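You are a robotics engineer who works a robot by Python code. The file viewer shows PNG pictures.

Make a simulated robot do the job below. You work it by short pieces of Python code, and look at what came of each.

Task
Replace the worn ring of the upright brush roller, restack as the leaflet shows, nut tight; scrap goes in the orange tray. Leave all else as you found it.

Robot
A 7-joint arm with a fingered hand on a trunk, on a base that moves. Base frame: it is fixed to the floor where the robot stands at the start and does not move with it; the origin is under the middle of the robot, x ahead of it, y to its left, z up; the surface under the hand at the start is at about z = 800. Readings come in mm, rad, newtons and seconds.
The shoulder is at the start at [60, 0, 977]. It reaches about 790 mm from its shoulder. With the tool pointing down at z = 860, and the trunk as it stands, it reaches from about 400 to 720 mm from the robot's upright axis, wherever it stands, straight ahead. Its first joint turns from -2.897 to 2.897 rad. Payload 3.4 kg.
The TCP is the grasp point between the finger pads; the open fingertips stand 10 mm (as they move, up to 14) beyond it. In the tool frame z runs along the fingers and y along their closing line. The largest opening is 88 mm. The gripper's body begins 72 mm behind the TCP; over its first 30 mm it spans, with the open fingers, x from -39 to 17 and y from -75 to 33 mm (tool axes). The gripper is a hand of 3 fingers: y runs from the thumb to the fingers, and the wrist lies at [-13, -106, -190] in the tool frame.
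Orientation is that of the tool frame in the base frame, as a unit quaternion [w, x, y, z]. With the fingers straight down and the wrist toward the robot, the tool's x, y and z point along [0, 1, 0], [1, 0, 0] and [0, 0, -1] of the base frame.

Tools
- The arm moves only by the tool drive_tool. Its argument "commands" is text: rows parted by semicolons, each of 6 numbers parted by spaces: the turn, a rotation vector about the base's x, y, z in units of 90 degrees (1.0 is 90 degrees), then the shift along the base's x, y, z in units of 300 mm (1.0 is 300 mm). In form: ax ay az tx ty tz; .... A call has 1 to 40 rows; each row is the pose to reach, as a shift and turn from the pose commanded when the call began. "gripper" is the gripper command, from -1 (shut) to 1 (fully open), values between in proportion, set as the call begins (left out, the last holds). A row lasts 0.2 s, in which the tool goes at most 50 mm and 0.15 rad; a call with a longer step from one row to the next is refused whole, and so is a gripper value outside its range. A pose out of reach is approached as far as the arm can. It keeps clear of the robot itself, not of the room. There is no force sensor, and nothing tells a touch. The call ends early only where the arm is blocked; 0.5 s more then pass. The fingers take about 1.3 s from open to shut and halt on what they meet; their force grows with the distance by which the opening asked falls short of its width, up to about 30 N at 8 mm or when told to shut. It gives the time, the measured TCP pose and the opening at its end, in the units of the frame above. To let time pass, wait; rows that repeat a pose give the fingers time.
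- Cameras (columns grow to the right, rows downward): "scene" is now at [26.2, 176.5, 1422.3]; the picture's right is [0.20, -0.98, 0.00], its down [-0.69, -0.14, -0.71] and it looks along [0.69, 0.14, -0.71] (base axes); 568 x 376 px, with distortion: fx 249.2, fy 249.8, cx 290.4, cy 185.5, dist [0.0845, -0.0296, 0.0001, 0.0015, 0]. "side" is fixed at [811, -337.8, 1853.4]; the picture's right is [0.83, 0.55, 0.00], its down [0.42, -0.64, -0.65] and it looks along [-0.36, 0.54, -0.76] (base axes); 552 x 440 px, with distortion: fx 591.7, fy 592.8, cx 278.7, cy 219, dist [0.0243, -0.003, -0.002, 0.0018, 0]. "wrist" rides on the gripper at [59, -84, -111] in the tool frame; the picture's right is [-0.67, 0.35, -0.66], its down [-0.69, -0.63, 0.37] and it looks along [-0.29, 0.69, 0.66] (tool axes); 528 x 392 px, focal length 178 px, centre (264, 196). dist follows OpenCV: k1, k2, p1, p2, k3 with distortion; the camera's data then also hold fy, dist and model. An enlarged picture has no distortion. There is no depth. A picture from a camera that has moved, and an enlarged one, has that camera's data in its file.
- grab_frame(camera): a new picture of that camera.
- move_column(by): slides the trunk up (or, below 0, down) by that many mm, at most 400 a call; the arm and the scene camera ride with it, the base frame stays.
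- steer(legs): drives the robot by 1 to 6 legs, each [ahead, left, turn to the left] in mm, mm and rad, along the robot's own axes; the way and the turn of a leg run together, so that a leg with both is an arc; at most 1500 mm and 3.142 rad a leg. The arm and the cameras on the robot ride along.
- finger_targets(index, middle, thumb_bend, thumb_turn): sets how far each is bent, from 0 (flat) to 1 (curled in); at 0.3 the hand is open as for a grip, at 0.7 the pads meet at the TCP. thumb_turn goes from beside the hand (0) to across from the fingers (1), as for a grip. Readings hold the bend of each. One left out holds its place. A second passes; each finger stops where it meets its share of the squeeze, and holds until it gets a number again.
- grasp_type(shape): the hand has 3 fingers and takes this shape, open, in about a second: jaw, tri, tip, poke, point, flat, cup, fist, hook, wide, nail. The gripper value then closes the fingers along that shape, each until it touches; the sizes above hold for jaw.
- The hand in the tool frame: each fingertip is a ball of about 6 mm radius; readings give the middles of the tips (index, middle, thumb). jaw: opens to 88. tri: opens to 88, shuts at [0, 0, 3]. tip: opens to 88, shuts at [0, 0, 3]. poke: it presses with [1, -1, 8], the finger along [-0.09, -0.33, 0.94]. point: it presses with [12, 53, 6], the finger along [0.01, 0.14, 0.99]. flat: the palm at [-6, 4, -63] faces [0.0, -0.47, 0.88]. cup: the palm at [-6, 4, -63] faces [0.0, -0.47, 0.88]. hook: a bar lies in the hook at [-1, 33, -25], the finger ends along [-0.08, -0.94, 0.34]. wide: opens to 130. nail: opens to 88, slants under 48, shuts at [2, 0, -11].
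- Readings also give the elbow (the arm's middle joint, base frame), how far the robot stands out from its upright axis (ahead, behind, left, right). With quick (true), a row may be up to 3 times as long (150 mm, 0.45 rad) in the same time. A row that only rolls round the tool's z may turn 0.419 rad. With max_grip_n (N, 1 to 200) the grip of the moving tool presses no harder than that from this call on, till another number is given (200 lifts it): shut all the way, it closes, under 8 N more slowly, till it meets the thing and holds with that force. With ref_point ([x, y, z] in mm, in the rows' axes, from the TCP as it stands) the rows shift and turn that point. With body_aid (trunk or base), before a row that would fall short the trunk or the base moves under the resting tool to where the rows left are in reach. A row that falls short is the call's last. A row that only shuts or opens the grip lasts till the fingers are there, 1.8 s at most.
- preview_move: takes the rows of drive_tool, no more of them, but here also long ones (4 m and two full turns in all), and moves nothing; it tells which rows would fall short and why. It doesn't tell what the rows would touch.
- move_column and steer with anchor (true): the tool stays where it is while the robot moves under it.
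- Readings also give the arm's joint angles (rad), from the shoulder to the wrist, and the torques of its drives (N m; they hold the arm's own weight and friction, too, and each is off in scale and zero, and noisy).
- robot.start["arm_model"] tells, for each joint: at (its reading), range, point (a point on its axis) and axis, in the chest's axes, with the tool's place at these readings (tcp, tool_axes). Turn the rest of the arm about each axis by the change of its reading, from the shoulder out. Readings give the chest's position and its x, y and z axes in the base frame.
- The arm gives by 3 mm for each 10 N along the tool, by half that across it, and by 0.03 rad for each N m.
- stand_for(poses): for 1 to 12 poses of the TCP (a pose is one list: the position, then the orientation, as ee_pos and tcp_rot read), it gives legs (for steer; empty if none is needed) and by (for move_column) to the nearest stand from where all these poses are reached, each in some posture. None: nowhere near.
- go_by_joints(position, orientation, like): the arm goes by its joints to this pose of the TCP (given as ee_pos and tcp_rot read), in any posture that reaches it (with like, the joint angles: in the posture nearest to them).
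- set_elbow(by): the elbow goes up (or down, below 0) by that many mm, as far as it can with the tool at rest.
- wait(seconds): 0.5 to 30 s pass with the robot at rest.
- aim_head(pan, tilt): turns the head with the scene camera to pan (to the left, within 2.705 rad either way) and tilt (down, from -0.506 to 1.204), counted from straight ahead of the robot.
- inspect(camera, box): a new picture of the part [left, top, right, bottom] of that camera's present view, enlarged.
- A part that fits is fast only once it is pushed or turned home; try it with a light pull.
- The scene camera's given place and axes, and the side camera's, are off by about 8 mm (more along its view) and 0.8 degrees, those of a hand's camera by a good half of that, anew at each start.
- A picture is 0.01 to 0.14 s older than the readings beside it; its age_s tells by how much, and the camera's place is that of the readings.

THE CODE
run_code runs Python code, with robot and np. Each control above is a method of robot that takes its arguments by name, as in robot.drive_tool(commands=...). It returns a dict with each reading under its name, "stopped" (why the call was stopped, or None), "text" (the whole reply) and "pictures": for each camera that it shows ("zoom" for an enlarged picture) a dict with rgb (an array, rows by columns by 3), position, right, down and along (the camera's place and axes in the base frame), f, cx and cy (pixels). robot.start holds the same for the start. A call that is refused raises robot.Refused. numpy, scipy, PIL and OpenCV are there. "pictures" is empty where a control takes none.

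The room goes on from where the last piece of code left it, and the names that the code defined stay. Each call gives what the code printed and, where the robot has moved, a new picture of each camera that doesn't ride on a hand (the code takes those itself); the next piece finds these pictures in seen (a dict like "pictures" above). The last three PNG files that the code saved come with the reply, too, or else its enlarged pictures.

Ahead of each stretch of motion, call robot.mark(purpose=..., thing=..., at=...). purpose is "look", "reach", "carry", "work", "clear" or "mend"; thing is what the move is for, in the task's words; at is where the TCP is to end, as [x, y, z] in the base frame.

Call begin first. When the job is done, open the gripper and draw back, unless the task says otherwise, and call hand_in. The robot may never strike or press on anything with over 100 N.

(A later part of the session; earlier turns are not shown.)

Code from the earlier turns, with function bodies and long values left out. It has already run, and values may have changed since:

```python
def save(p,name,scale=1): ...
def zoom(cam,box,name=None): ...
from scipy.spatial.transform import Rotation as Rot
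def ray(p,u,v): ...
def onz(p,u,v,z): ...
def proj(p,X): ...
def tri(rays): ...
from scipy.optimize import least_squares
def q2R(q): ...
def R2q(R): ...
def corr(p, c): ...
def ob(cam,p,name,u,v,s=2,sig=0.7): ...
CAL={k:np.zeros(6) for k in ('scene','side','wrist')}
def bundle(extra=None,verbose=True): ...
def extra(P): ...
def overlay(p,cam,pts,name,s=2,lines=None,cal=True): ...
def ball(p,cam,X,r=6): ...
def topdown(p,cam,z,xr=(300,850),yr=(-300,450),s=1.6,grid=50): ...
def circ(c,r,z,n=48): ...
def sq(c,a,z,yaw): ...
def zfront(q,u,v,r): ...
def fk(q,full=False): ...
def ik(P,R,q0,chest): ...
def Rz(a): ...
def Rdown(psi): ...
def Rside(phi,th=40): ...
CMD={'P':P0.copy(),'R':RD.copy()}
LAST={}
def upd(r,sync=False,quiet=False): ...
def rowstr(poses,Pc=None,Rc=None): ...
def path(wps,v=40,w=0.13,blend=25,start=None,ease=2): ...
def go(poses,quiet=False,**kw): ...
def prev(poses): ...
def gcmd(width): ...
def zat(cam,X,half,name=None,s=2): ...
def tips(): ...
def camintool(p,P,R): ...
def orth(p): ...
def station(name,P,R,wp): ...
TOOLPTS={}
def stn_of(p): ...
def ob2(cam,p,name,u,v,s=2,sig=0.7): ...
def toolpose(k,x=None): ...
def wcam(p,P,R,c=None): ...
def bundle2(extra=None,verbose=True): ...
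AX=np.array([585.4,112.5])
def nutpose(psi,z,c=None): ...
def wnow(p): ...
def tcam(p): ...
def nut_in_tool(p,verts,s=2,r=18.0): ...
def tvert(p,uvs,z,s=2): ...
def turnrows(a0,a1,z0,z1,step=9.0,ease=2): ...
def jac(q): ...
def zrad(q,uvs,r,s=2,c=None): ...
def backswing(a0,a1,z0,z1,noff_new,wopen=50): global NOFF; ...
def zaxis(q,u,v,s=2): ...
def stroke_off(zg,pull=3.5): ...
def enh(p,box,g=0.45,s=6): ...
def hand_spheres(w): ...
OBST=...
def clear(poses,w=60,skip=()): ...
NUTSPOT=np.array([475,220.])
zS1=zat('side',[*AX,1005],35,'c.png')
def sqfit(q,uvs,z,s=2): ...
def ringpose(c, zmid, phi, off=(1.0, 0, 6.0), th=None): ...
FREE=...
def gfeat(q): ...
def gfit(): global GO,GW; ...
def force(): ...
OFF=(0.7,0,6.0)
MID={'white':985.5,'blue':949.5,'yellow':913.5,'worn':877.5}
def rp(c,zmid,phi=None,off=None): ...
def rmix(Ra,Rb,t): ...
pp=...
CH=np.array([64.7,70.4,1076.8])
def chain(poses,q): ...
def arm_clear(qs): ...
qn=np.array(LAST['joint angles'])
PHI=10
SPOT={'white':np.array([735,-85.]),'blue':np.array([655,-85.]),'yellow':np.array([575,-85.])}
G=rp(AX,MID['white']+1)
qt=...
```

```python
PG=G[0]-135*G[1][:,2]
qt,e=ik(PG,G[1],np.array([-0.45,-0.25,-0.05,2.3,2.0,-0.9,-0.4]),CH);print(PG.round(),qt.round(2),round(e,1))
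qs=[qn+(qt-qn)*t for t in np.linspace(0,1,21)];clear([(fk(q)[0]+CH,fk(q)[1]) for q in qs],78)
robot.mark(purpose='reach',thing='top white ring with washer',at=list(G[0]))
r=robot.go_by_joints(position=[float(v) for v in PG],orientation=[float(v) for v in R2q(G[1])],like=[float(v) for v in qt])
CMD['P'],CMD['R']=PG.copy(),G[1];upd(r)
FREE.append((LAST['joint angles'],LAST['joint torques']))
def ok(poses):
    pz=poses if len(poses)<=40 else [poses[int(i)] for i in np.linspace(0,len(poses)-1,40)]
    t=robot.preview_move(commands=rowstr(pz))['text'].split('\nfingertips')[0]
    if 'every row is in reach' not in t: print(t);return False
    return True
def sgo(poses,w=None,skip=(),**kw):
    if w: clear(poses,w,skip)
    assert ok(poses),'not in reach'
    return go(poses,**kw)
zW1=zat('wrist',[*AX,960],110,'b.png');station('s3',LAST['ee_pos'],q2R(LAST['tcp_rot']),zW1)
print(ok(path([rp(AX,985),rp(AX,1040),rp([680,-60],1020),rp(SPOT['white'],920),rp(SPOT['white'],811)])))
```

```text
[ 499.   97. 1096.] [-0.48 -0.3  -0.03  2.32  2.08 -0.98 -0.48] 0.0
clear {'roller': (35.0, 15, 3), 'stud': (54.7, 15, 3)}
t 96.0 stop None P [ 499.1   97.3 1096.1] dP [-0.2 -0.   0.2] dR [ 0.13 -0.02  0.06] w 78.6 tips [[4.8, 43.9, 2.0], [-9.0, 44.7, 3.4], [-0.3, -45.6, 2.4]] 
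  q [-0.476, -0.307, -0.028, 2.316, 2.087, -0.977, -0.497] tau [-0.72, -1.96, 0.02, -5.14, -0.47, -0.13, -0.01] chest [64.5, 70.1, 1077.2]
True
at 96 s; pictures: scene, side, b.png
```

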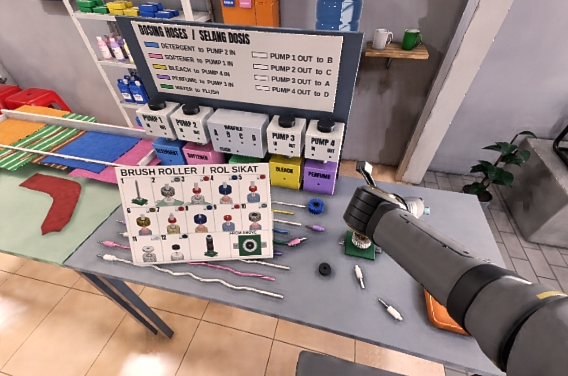

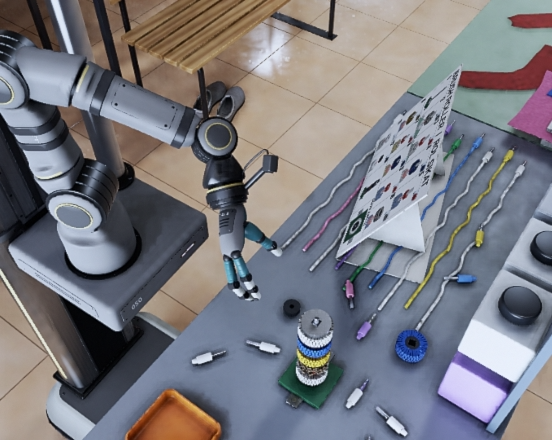

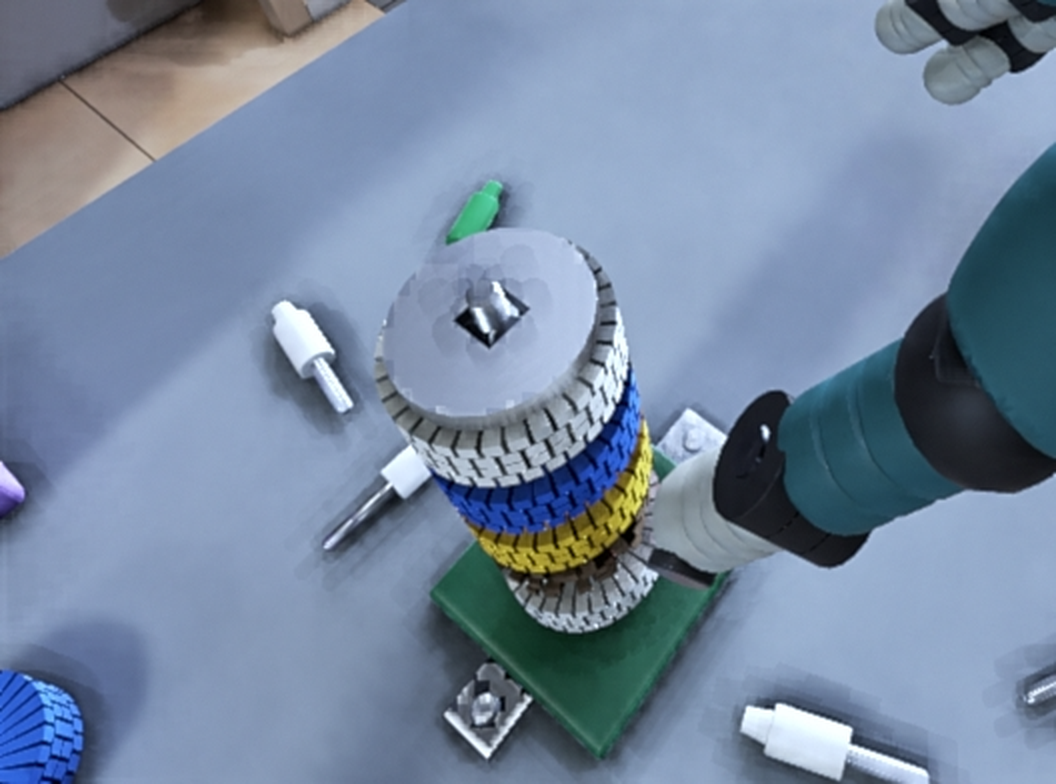

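```python
for n,uv in dict(fl=(432,595),nl=(603,752),bl=(485,709),wt=(326,546),hfl=(455,320),hnr=(529,310)).items(): ob2('wrist',zW1,n,*uv,sig=1)
for n,uv in dict(hnr=(454,467),hfl=(680,435)).items(): ob2('side',zS1,n,*uv,sig=1)
bundle2(extra)
pp=path([(G[0]-30*G[1][:,2],G[1],30),(G[0],G[1],12)])
sgo(pp,78)
FREE.append((LAST['joint angles'],LAST['joint torques']))
zW2=zat('wrist',[*AX,995],50,'a.png');zW2s=zat('side',[*AX,995],55,'b.png');station('s4',LAST['ee_pos'],q2R(LAST['tcp_rot']),zW2)
overlay(zW2s,'side',tips(),'b.png')
```

```text
res [('wr', 'nl', 1.9), ('wr', 'nr', 2.0), ('wr', 'tt0', 2.4), ('wr', 'br', 2.5), ('wr', 'fr', 2.0), ('wr', 'm2', 1.7), ('sc', 't2', 1.6), ('wr', 'nl', 2.3)]
scene [ 0.3 -0.2  3.5] [0.73 0.15 0.52]
scene2 [ 0.2 -0.1  3.8] [0.79 0.13 0.5 ]
side [-2.1 -0.2  3.2] [0.02 0.1  0.16]
wrist [-1.3 -4.   5.9] [-0.15 -0.46  0.02]
s0 [ 455.9   90.6 1024.6] [ 0.2 -0.9  0.2] [ 0.02 -0.03 -0.  ]
s1 [ 521.8  160.2 1124.9] [-0.6  0.3 -1.1] [0.06 0.06 0.03]
s2 [ 586.1  114.2 1046.9] [ 0.6 -0.5 -0.5] [ 0.    0.08 -0.01]
s3 [ 499.1   97.  1096.4] [ 0.  -0.3  0.3] [ 0.09  0.07 -0.02]
{'bl': [587.5, 169.7, 805.2], 'br': [583.0, 55.4, 805.9], 'fl': [631.7, 155.1, 806.7], 'fr': [627.9, 65.6, 807.0], 'hfl': [592.3, 119.0, 1004.6], 'hnr': [578.7, 106.9, 1004.2], 'nl': [542.4, 158.6, 806.7], 'nr': [539.9, 70.4, 806.7], 'nut': [585.7, 112.6, 1023.2], 'pe': [621.7, 232.9, 806.2], 'pt': [625.4, 299.5, 806.3], 'sp': [716.1, 272.3, 823.0], 'wt': [678.4, 165.0, 806.7]}
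clear {'roller': (8.8, 7, 2), 'stud': (28.8, 7, 2)}
t 98.0 stop None P [584.1 113.5 991.6] dP [-0.6  1.1 -0.9] dR [-0.03  0.07  0.13] w 78.6 tips [[4.8, 43.9, 2.0], [-9.0, 44.7, 3.4], [-0.3, -45.6, 2.4]] 
  q [-0.426, 0.216, -0.052, 2.133, 1.82, -0.78, -0.124] tau [-0.26, -6.14, -0.57, -4.35, -0.5, -0.17, -0.01] chest [65.1, 69.2, 1075.6]
at 98 s; pictures: scene, side, a.png, b.png
```

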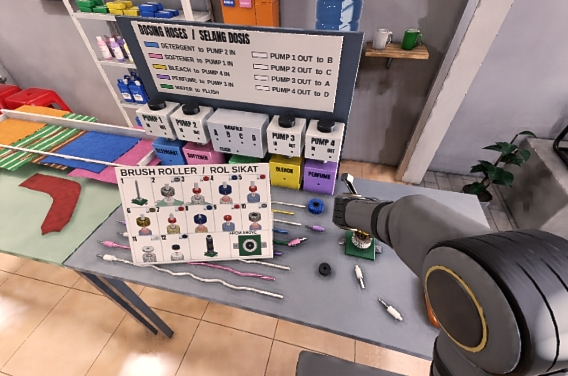

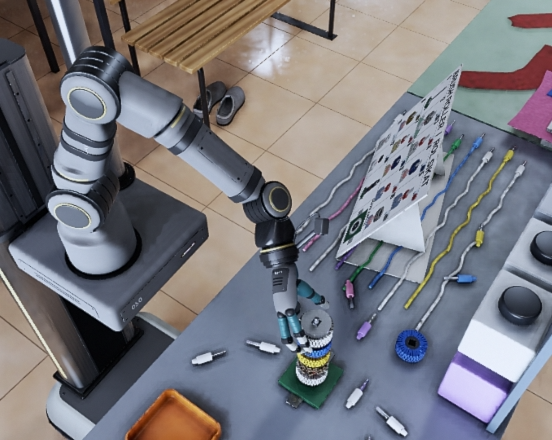

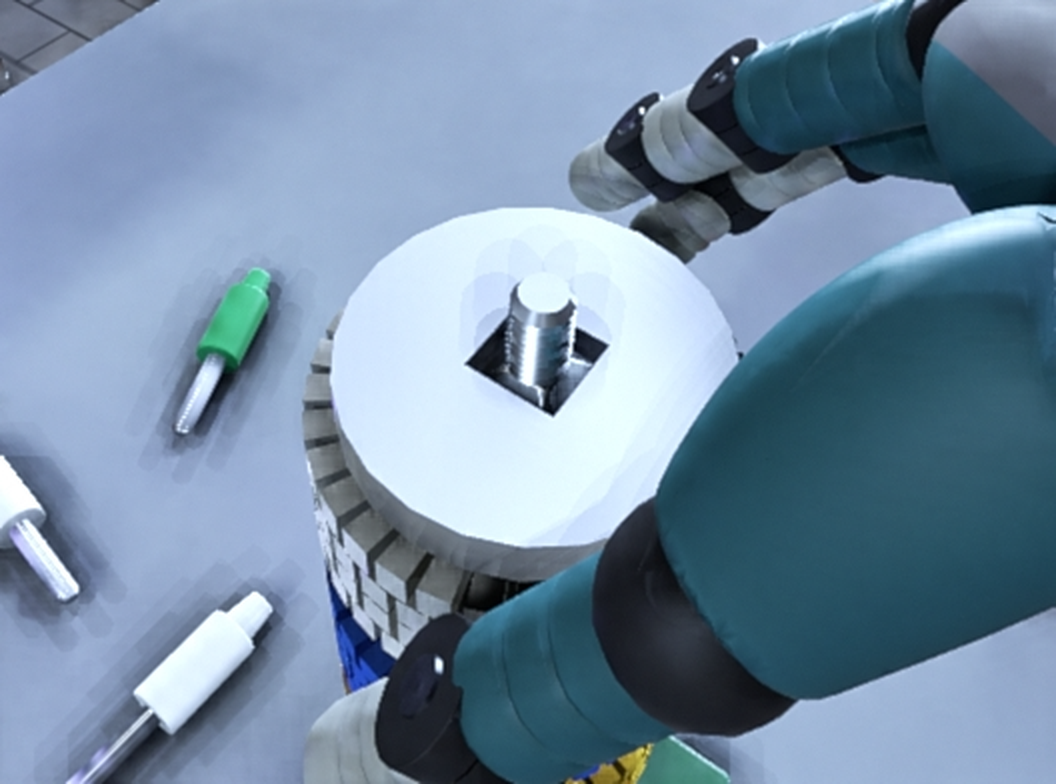

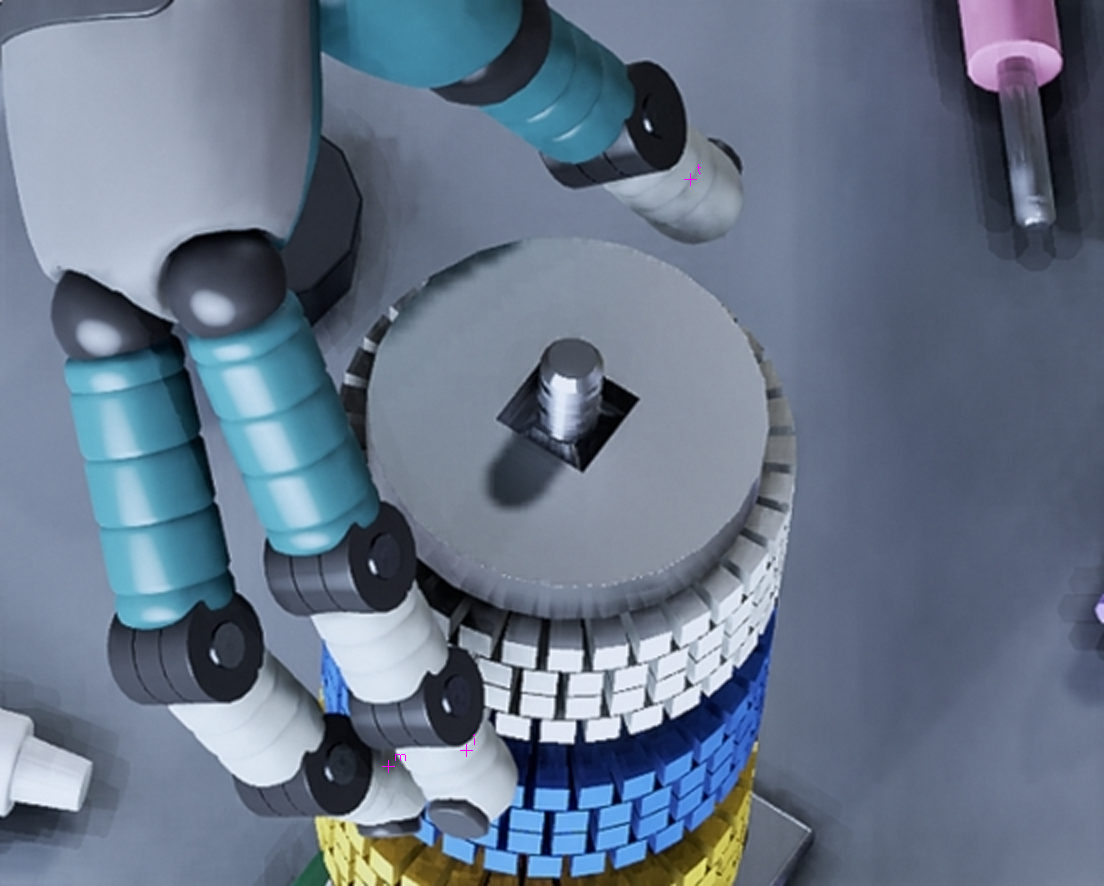

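```python
def hcam(p,R=None):
    R=q2R(LAST['tcp_rot']) if R is None else R
    return wcam(p,np.zeros(3),R)
q=hcam(zW2)
print('stud rel',onz(q,544/2,293/2,1017-991.6).round(2),'hole',sqfit(q,[(466,364),(553,416),(610,345)],1005-991.6))
for n,uv in dict(hfl=(466,364),hnr=(610,345),stud=(544,293)).items(): ob2('wrist',zW2,n,*uv,sig=1)
ob2('side',zS1,'stud',573,372,sig=1);ob2('side',zW2s,'stud',573,359,sig=1)
for k,v in zip(('i4','m4','t4'),LAST['fingertips']): TOOLPTS[k]=('s4',np.array(v))
ob2('side',zW2s,'t4',695,195,sig=3);ob2('side',zW2s,'i4',470,778,sig=3);ob2('wrist',zW2,'i4',603,178,sig=2)
bundle2(extra)
print(CMD['P'])
```

```text
stud rel [ 0.1   0.62 25.4 ] hole (array([ 0.09,  0.32, 13.4 ]), [(12.56, -2.3), (12.79, -3.0)])
res [('wr', 'nl', 1.9), ('wr', 'nr', 2.0), ('wr', 'tt0', 2.5), ('wr', 'br', 2.5), ('wr', 'fr', 1.9), ('wr', 'm2', 1.6), ('sc', 't2', 1.5), ('wr', 'nl', 2.3)]
scene [ 0.5 -0.1  4.7] [0.75 0.15 0.5 ]
scene2 [0.4 0.2 4.9] [0.79 0.14 0.49]
side [-1.9 -0.4  6.2] [0.01 0.09 0.14]
wrist [-1.3 -3.9  6. ] [-0.14 -0.45  0.01]
s0 [ 455.8   90.8 1024.7] [ 0.1 -0.7  0.3] [ 0.02 -0.04  0.  ]
s1 [ 521.7  160.3 1124.8] [-0.7  0.4 -1.2] [0.06 0.07 0.04]
s2 [ 585.7  114.3 1047.1] [ 0.2 -0.4 -0.3] [ 0.    0.1  -0.01]
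s3 [ 499.1   97.1 1096.3] [-0.  -0.2  0.2] [ 0.09  0.08 -0.02]
s4 [585.1 112.5 990.8] [ 1.  -1.  -0.8] [ 0.07 -0.02  0.03]
{'bl': [587.0, 169.8, 806.1], 'br': [582.5, 55.7, 806.8], 'fl': [631.1, 155.2, 807.6], 'fr': [627.3, 66.0, 807.9], 'hfl': [591.7, 119.3, 1004.7], 'hnr': [578.3, 107.1, 1004.7], 'nl': [542.1, 158.6, 807.6], 'nr': [539.6, 70.7, 807.6], 'nut': [585.2, 112.8, 1023.5], 'pe': [621.1, 232.7, 807.1], 'pt': [624.7, 299.2, 807.2], 'sp': [715.1, 272.0, 824.0], 'stud': [584.9, 113.3, 1016.4], 'wt': [677.7, 165.1, 807.7]}
[584.71063457 112.37844628 992.5       ]
at 98 s; pictures: none, as the robot has not moved
```

```python
go([(CMD['P'],CMD['R'])],gripper=-1,max_grip_n=14)
print(gfit(),force())
zW3=zat('wrist',[*AX,995],50,'a.png');zW3s=zat('side',[*AX,995],55,'b.png')
```

```text
t 100.1 stop None P [584.4 113.1 991.5] dP [-0.3  0.7 -1. ] dR [0.01 0.07 0.02] w 51.8 tips [[5.8, 30.2, 3.3], [-9.0, 31.5, 3.5], [0.0, -33.6, 2.9]] 
  q [-0.426, 0.216, -0.052, 2.131, 1.82, -0.78, -0.124] tau [-0.98, -6.72, 0.07, -4.5, -0.42, -0.01, -0.04] chest [65.2, 69.0, 1075.6]
[0.19 0.11 0.14 0.16 0.07 0.06 0.02] (array([ 0.9, -1.4, -0.8]), array([-0.6 , -0.51,  0.66, -0.13, -0.03,  0.24, -0.03]))
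at 100 s; pictures: scene, side, a.png, b.png
```

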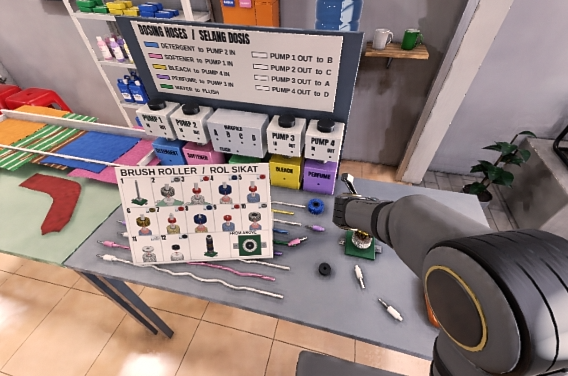

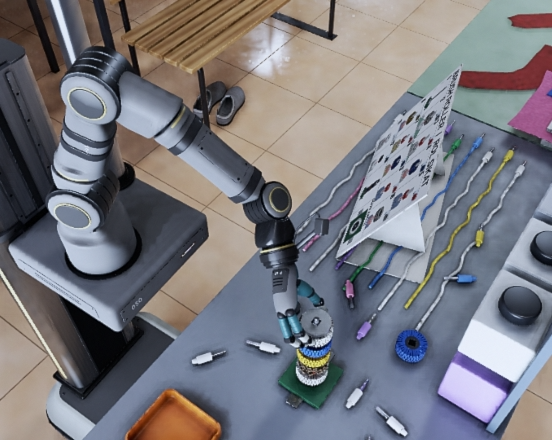

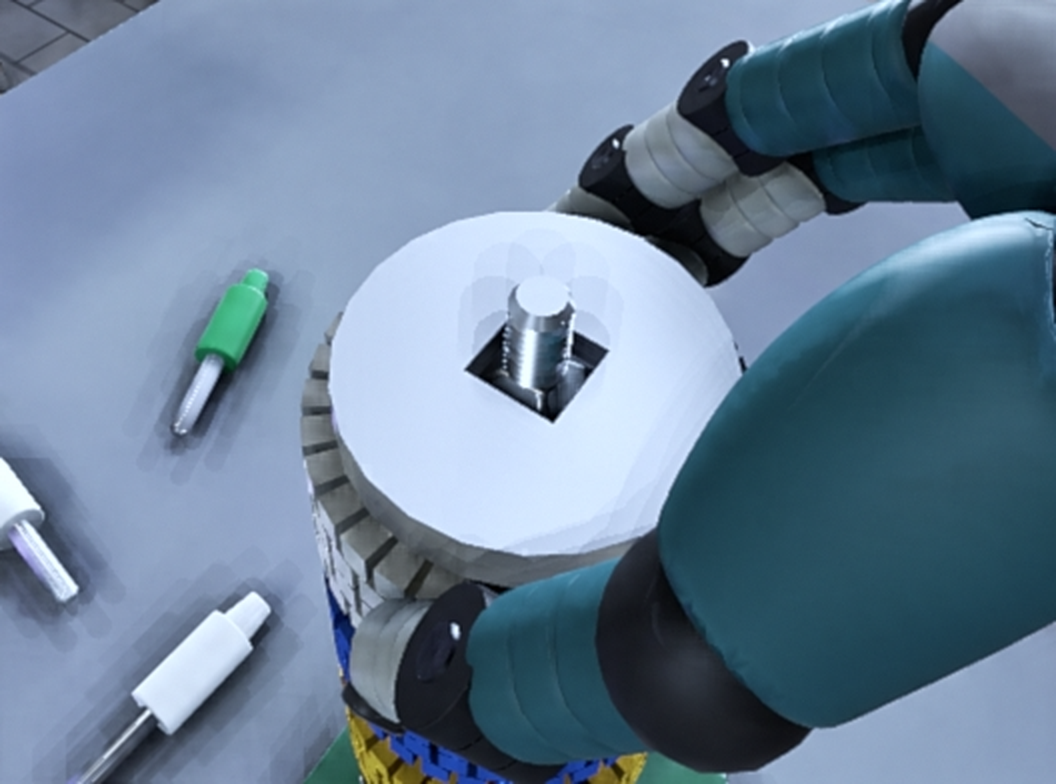

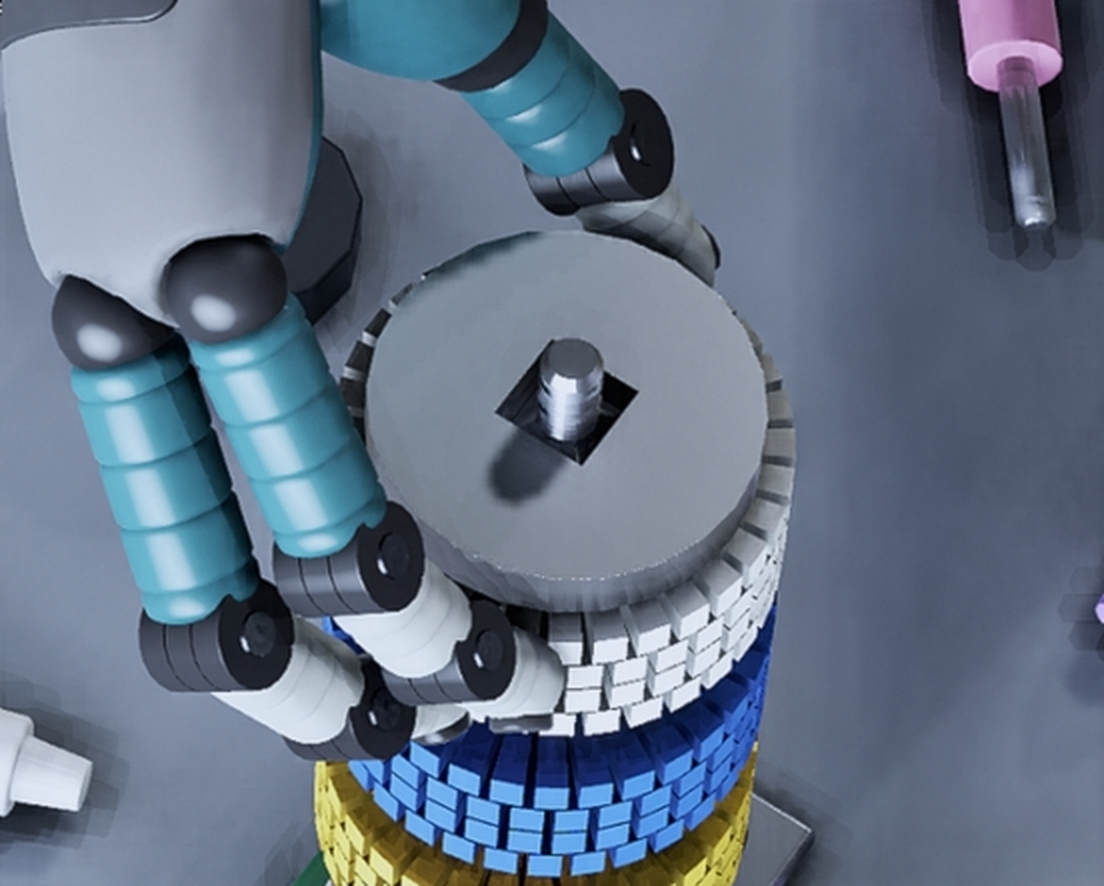

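```python
robot.mark(purpose='carry',thing='top white ring with washer',at=list(rp(SPOT['white'],811)[0]))
sgo(path([rp(AX,1042)],v=9))
print(force())
zW4=zat('wrist',[*AX,1050],50,'a.png');zW4s=zat('side',[*AX,1025],65,'b.png');zW4c=zat('scene',[*AX,1000],65,'c.png')
```

```text
t 102.3 stop None P [ 585.4  113.  1048.4] dP [0.7 0.6 0.4] dR [-0.03  0.07  0.13] w 51.5 tips [[5.8, 30.2, 3.3], [-10.5, 30.0, 2.8], [0.0, -33.6, 2.9]] 
  q [-0.408, 0.099, -0.033, 2.068, 1.976, -0.843, -0.36] tau [-0.06, -6.56, -0.65, -5.04, -0.49, -0.14, -0.07] chest [65.1, 69.2, 1075.6]
(array([ 0.8,  0.1, -1.2]), array([ 0.32, -0.98, -0.15, -0.27, -0.04, -0.01, -0.06]))
at 102 s; pictures: scene, side, a.png, b.png, c.png
```

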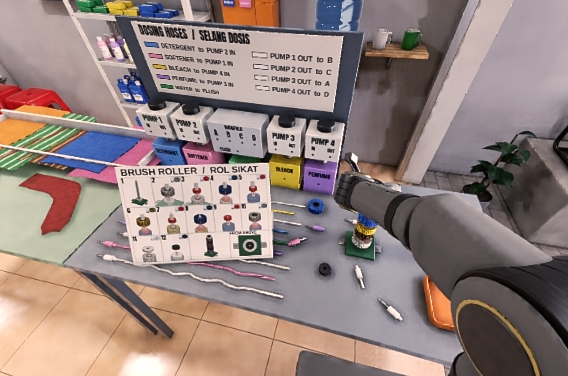

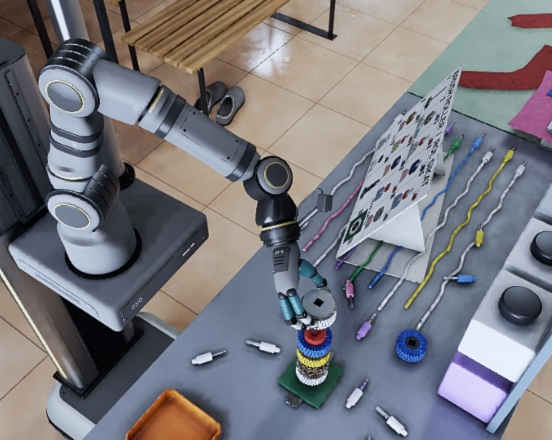

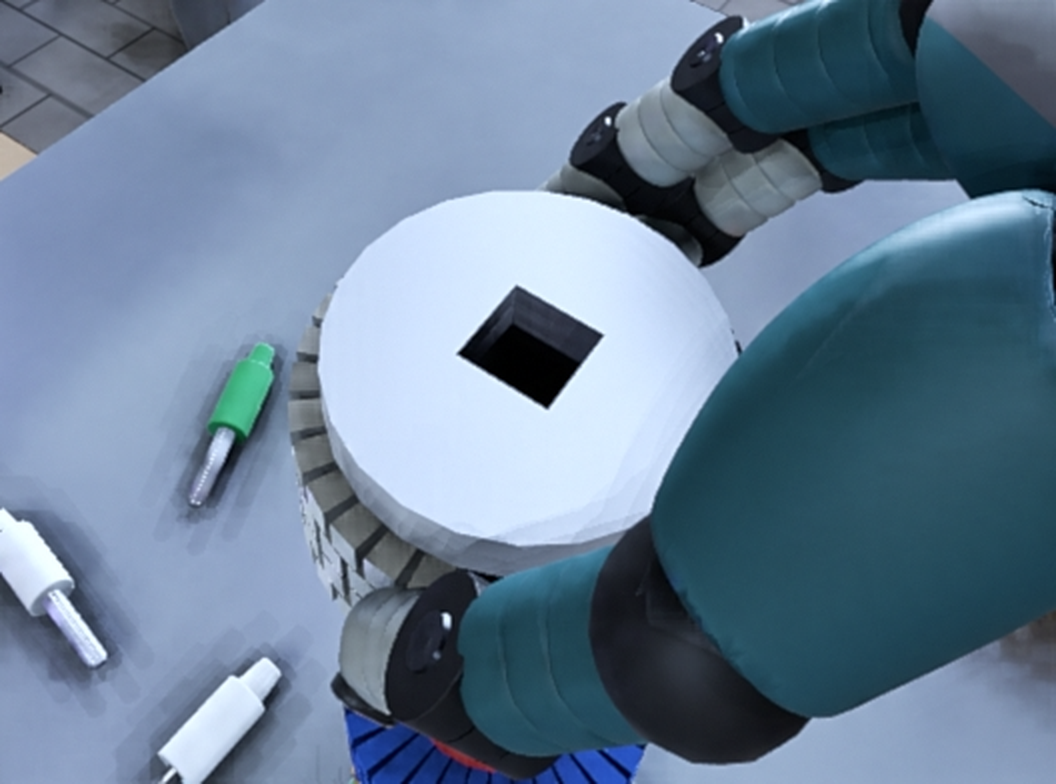

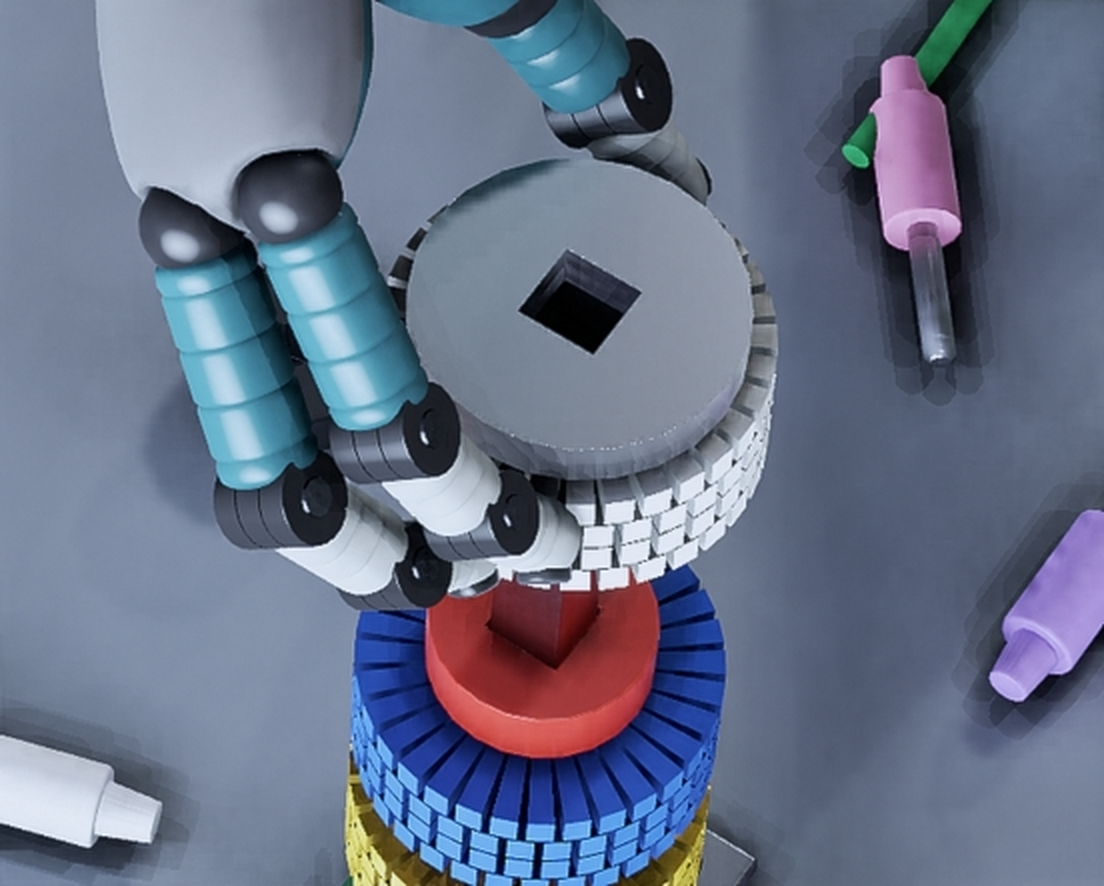

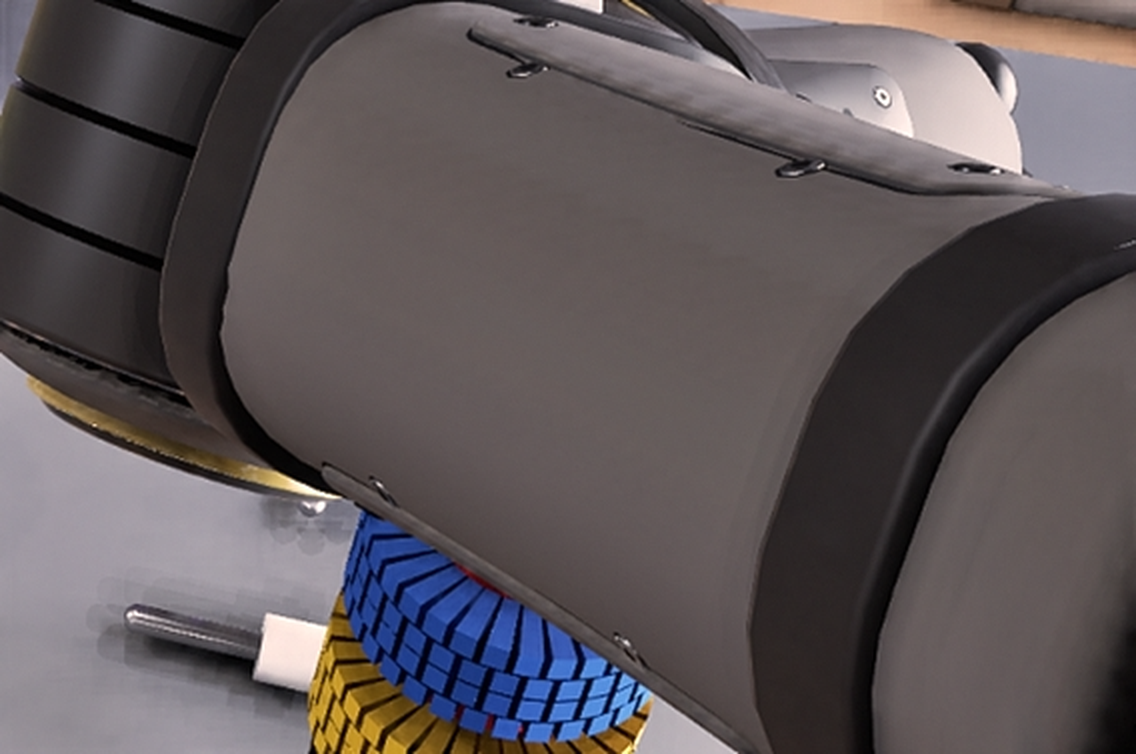

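```python
def circfit(views,r,c0,fixr=True,prior=None):
    # views: list of (cam dict, [(u,v) in 2x px]); returns centre, tilt (deg about x,y), radius
    def res(x):
        n=Rot.from_rotvec([x[3],x[4],0]).apply([0,0,1.]);out=[]
        for q,uvs in views:
            for u,v in uvs:
                o,d=ray(q,u/2,v/2);X=o+d*((x[:3]-o)@n)/(d@n);out.append(np.linalg.norm(X-x[:3])-x[5])
        out.append((x[5]-r)*(10 if fixr else 0.01))
        if prior is not None: out.append((x[2]-prior)*0.3)
        return out
    s=least_squares(res,[*c0,0,0,r],x_scale=[1,1,1,.02,.02,1]);x=s.x
    return x[:3].round(2),np.degrees(x[3:5]).round(1),round(x[5],2),round(float(np.std(s.fun)),2)
wp=[(321,345),(337,288),(400,222),(480,191),(545,191),(640,216),(735,335),(330,430),(385,500),(500,546),(600,543)]
sp=[(407,300),(450,205),(560,158),(680,182),(752,300),(730,380),(660,436),(570,450),(470,418)]
qw=wnow(zW4);qs=corr(zW4s,CAL['side'])
print(circfit([(qw,wp)],25,[585,113,1061],False,1061.5),circfit([(qs,sp)],25,[585,113,1061],False,1061.5))
print(sqfit(qw,[(457,353),(548,410),(604,335),(517,286)],1061.5),sqfit(qs,[(518,310),(594,354),(642,293),(567,250)],1061.5))
print('spacer',sqfit(qs,[(487,627),(556,669),(600,614)],973.3), [round(float(np.linalg.norm(onz(qs,u/2,v/2,973.3)[:2]-[585.2,113])),1) for u,v in((427,630),(657,630),(545,720))])
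```

```text
(array([ 584.3 ,  114.31, 1061.54]), array([-3. , -0.3]), np.float64(25.16), 0.18) (array([ 585.18,  114.76, 1061.5 ]), array([ 1.8, -3. ]), np.float64(24.9), 0.13)
(array([ 584.28,  114.05, 1061.5 ]), [(13.03, -3.5), (12.89, -1.6), (12.79, -2.5), (12.66, -2.7)]) (array([ 585.26,  114.73, 1061.5 ]), [(12.91, -1.5), (12.61, -2.5), (12.79, -1.5), (12.62, -3.0)])
spacer (array([585.24, 112.49, 973.3 ]), [(12.64, -1.8), (11.93, -3.7)]) [18.4, 17.3, 17.6]
at 102 s; pictures: none, as the robot has not moved
```

```python
OBST['roller']=('cyl',585.3,112.8,29,974);OBST['stud']=('cyl',585.3,112.8,9,1017)
ZM=811.5
pp=path([rp([650,10],1042),rp(SPOT['white'],900),(*rp(SPOT['white'],826),25),(*rp(SPOT['white'],ZM),5)],v=35,ease=2.5)
sgo(pp,52)
print(force())
zW5=zat('wrist',[*SPOT['white'],820],50,'a.png');zW5c=zat('scene',[*SPOT['white'],820],65,'c.png');zS2=zat('side',[*AX,995],40,'b.png')
```

```text
clear {'table': (3.7, 17, 1), 'roller': (35.5, 17, 15), 'stud': (22.7, 1, 2)}
t 106.1 stop None P [735.9 -86.3 819. ] dP [ 1.6 -1.2  1.5] dR [ 0.23 -0.01  0.1 ] w 51.3 tips [[5.8, 30.2, 3.3], [-8.5, 30.2, 3.2], [0.0, -33.6, 2.9]] 
  q [-0.138, 1.119, -0.424, 1.393, 1.37, -0.209, 0.281] tau [0.37, -10.3, -2.61, -3.4, -0.18, -0.33, -0.03] chest [65.4, 69.0, 1076.1]
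(array([-1.4,  1.3,  2.6]), array([ 0.75,  1.05,  0.08,  0.56, -0.07,  0.09, -0.02]))
at 106 s; pictures: scene, side, a.png, c.png, b.png
```

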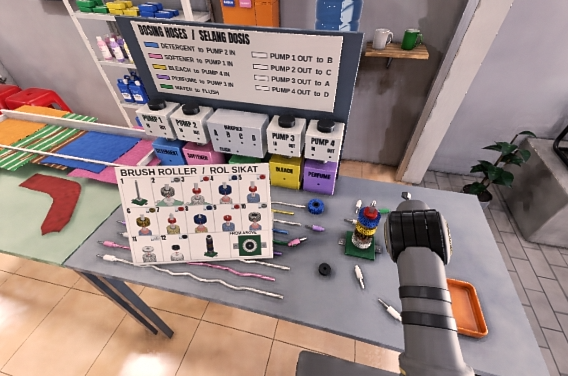

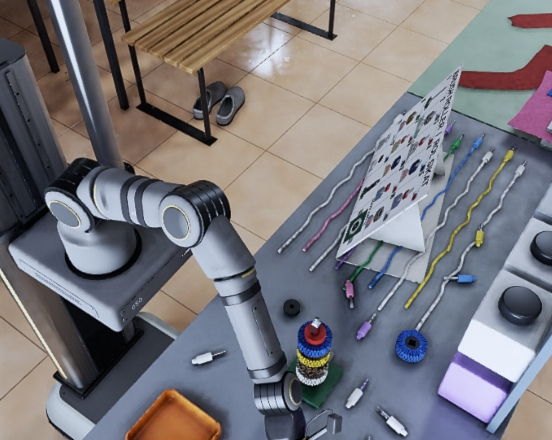

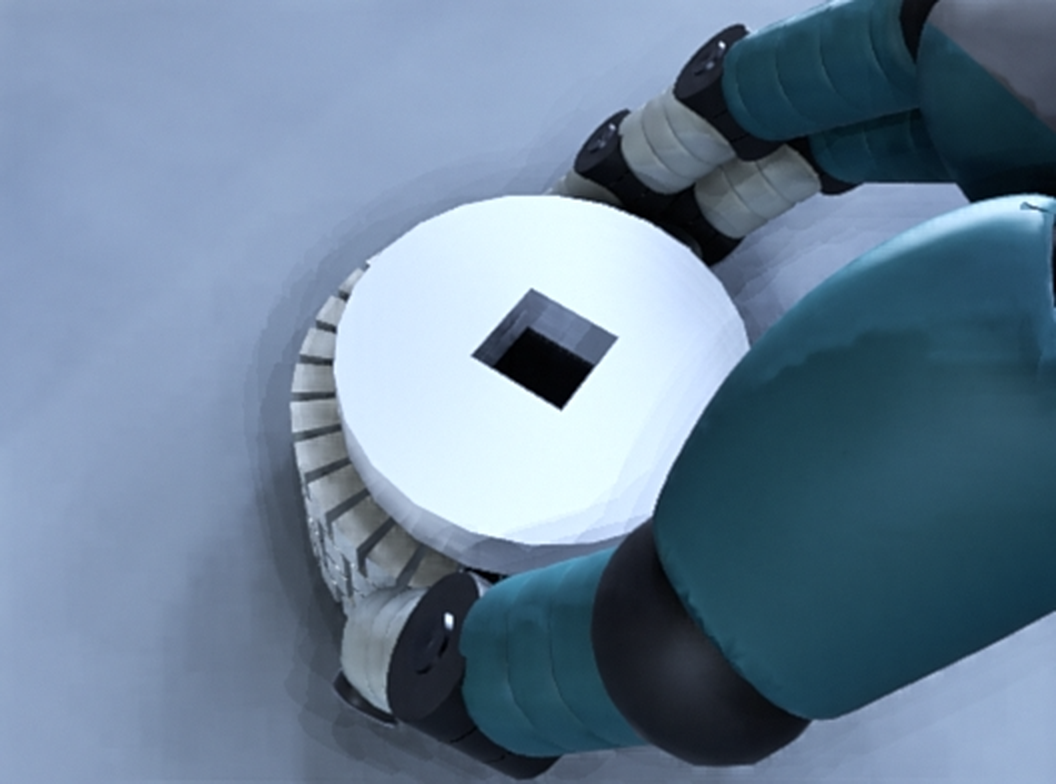

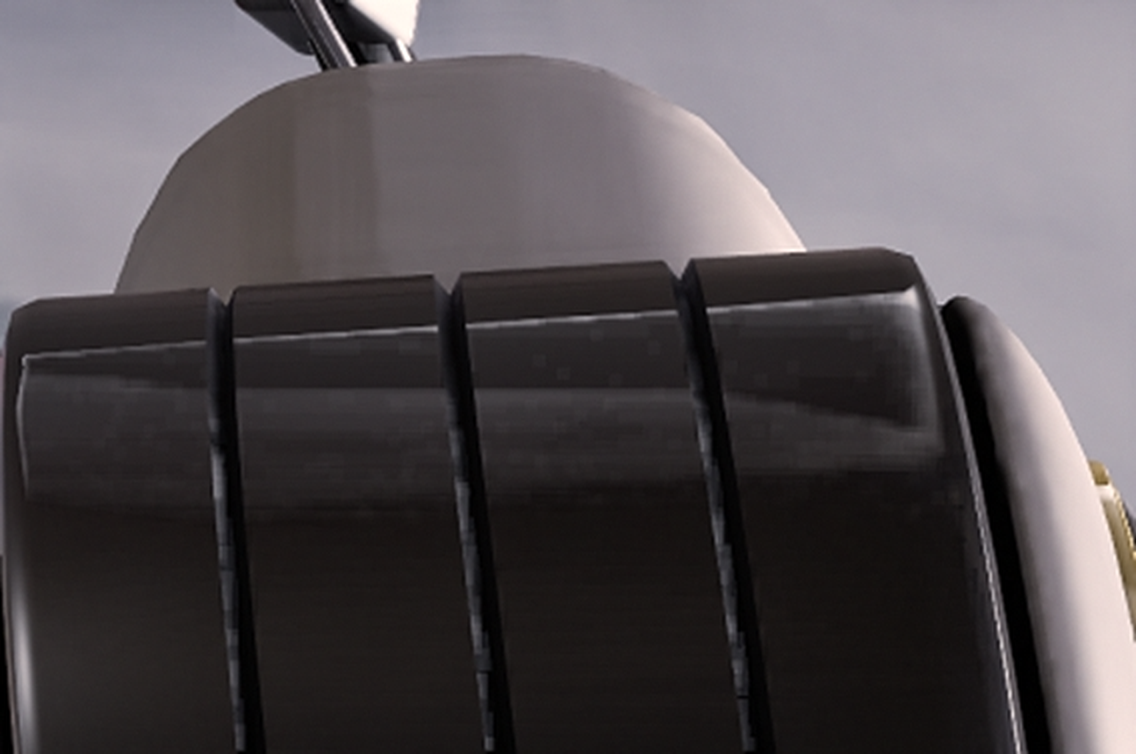

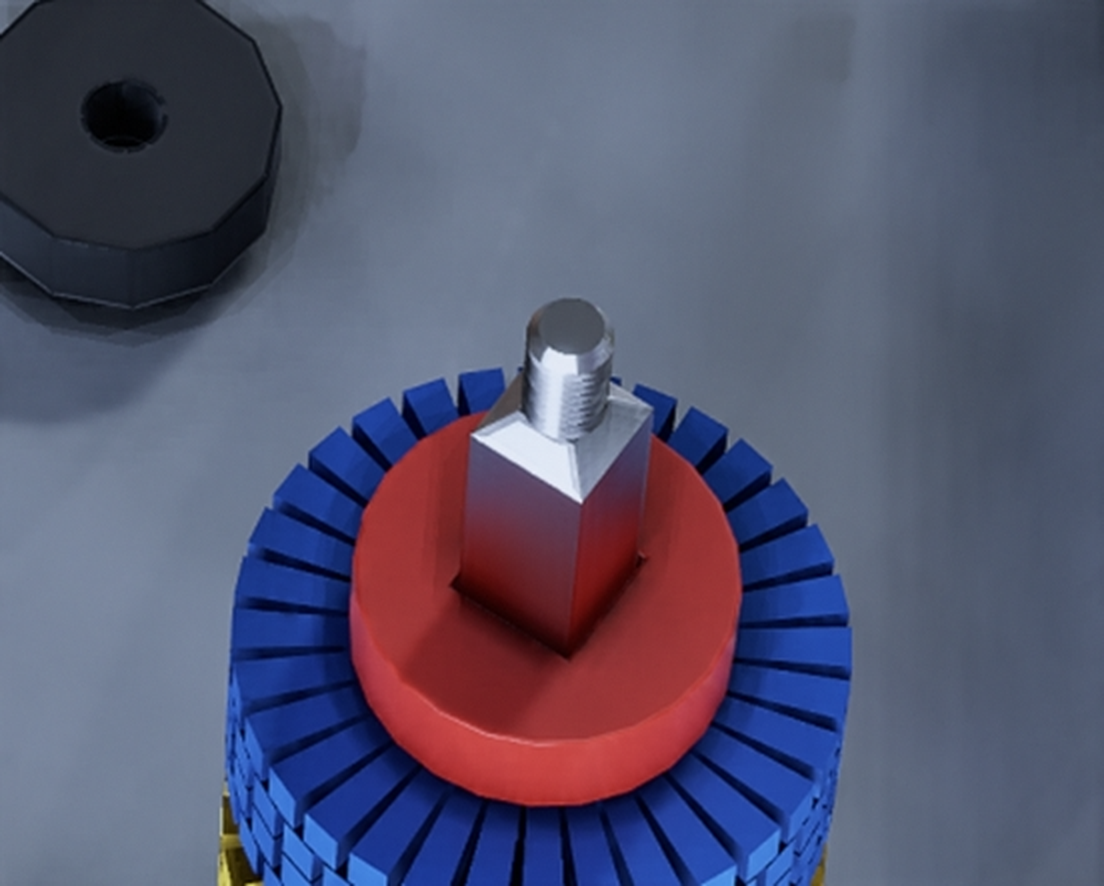

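```python
qs=corr(zS2,CAL['side'])
for z in (999,1001): print(z,sqfit(qs,[(470,434),(582,500),(655,407)],z))
print('stud',zaxis(qs,571,326),'spacer hole',sqfit(qs,[(452,585),(568,658),(650,557)],973.5))
print('washer on table rel',sqfit(hcam(zW5),[(471,356),(562,410),(618,338),(532,289)],13.5),' before',sqfit(hcam(zW4),[(457,353),(548,410),(604,335),(517,286)],13.5))
REST={'white':(CMD['P'].copy(),CMD['R'].copy())}
def back(G,d): return (G[0]-d*G[1][:,2],G[1])
def release(w=76): go([(CMD['P'],CMD['R'])],gripper=gcmd(w),quiet=True)
robot.mark(purpose='clear',thing='top white ring with washer',at=list(back(REST['white'],50)[0]))
release()
zW6=zat('wrist',[*SPOT['white'],820],50,'a.png');FREE.append((LAST['joint angles'],LAST['joint torques']))
OBST['white']=('cyl',*SPOT['white'],29,832)
AX=np.array([585.3,112.8])
G=rp(AX,MID['blue']+0.8)
pp=path([(REST['white'][0]+[-10,-2,50],G[1],20),([560,10,985],G[1]),back(G,80),(*back(G,25),25),(*G,10)],v=42)
OBST['roller']=('cyl',585.3,112.8,29,962);OBST['sp']=('cyl',585.3,112.8,18,974)
clear(pp,76);print(ok(pp),len(pp))
```

```text
999 (array([584.62, 113.85, 999.  ]), [(11.96, -1.2), (11.86, -3.0)])
1001 (array([ 585.15,  112.79, 1001.  ]), [(11.93, -1.2), (11.84, -3.0)])
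stud (np.float64(1017.49), 0.08) spacer hole (array([585.23, 113.13, 973.5 ]), [(12.85, -2.7), (13.19, -4.1)])
washer on table rel (array([-2.32,  0.36, 13.5 ]), [(12.83, -2.2), (12.61, -3.0), (12.7, -3.1), (12.8, -3.6)])  before (array([-1.27,  1.25, 13.5 ]), [(13.0, -3.6), (12.8, -1.7), (12.74, -2.6), (12.58, -2.9)])
clear {'table': (8.3, 0, 1), 'roller': (8.0, 16, 2), 'stud': (20.2, 17, 7), 'white': (8.0, 0, 2), 'sp': (19.0, 15, 0)}
True 18
at 108 s; pictures: scene, side, a.png
```

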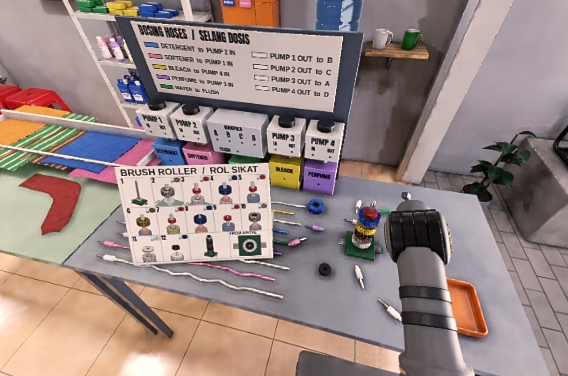

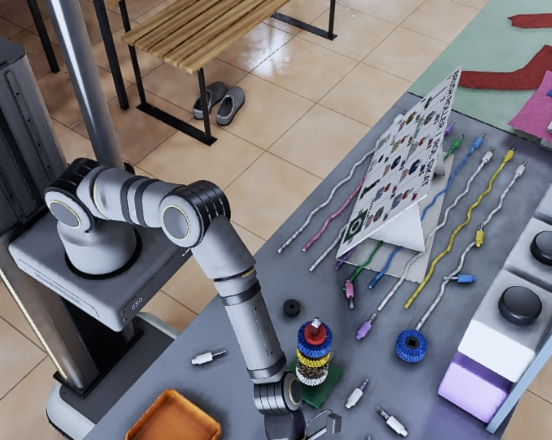

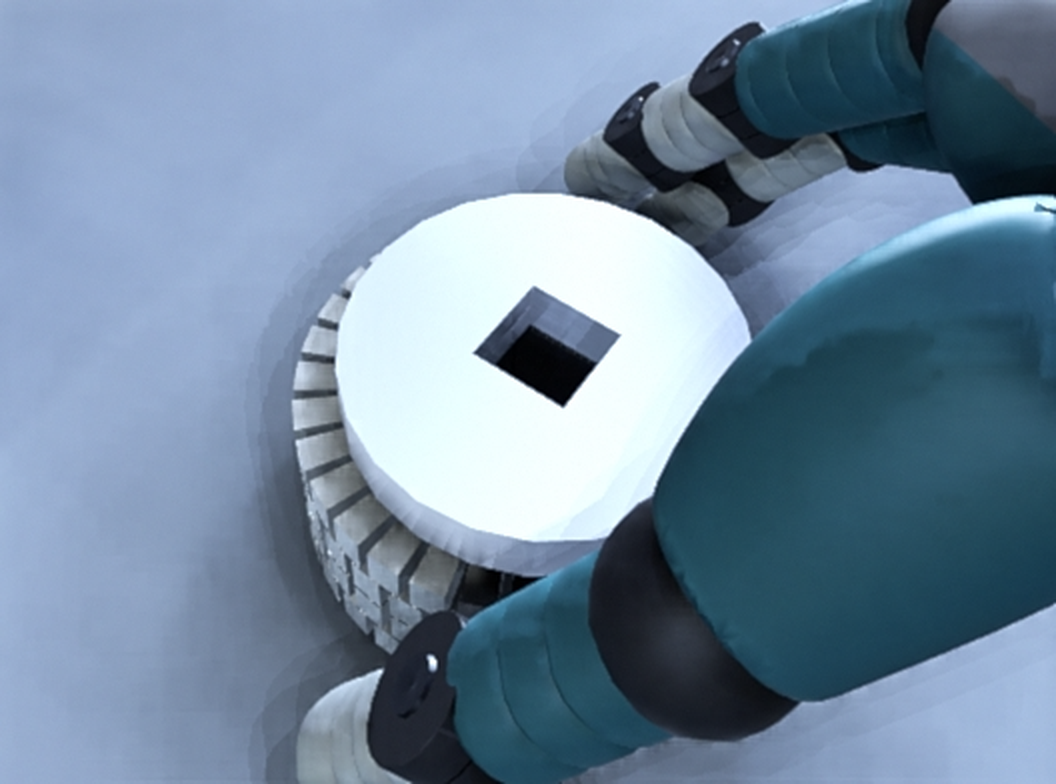

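```python
robot.mark(purpose='reach',thing='upper blue ring with spacer',at=list(G[0]))
go(pp)
FREE.append((LAST['joint angles'],LAST['joint torques']))
zB1=zat('wrist',[*AX,975],55,'a.png');zB1c=zat('scene',[*SPOT['white'],820],45,'c.png')
```

```text
t 111.9 stop None P [584.2 112.9 957.2] dP [-0.4  0.2  0.9] dR [-0.02 -0.04  0.13] w 76.6 tips [[5.6, 44.6, 2.9], [-9.2, 43.7, 2.8], [-0.1, -45.2, 2.7]] 
  q [-0.648, 0.326, -0.284, 2.149, 1.761, -0.7, 0.026] tau [-0.4, -6.28, -1.13, -4.13, -0.41, -0.27, -0.02] chest [65.1, 69.3, 1076.1]
at 112 s; pictures: scene, side, a.png, c.png
```

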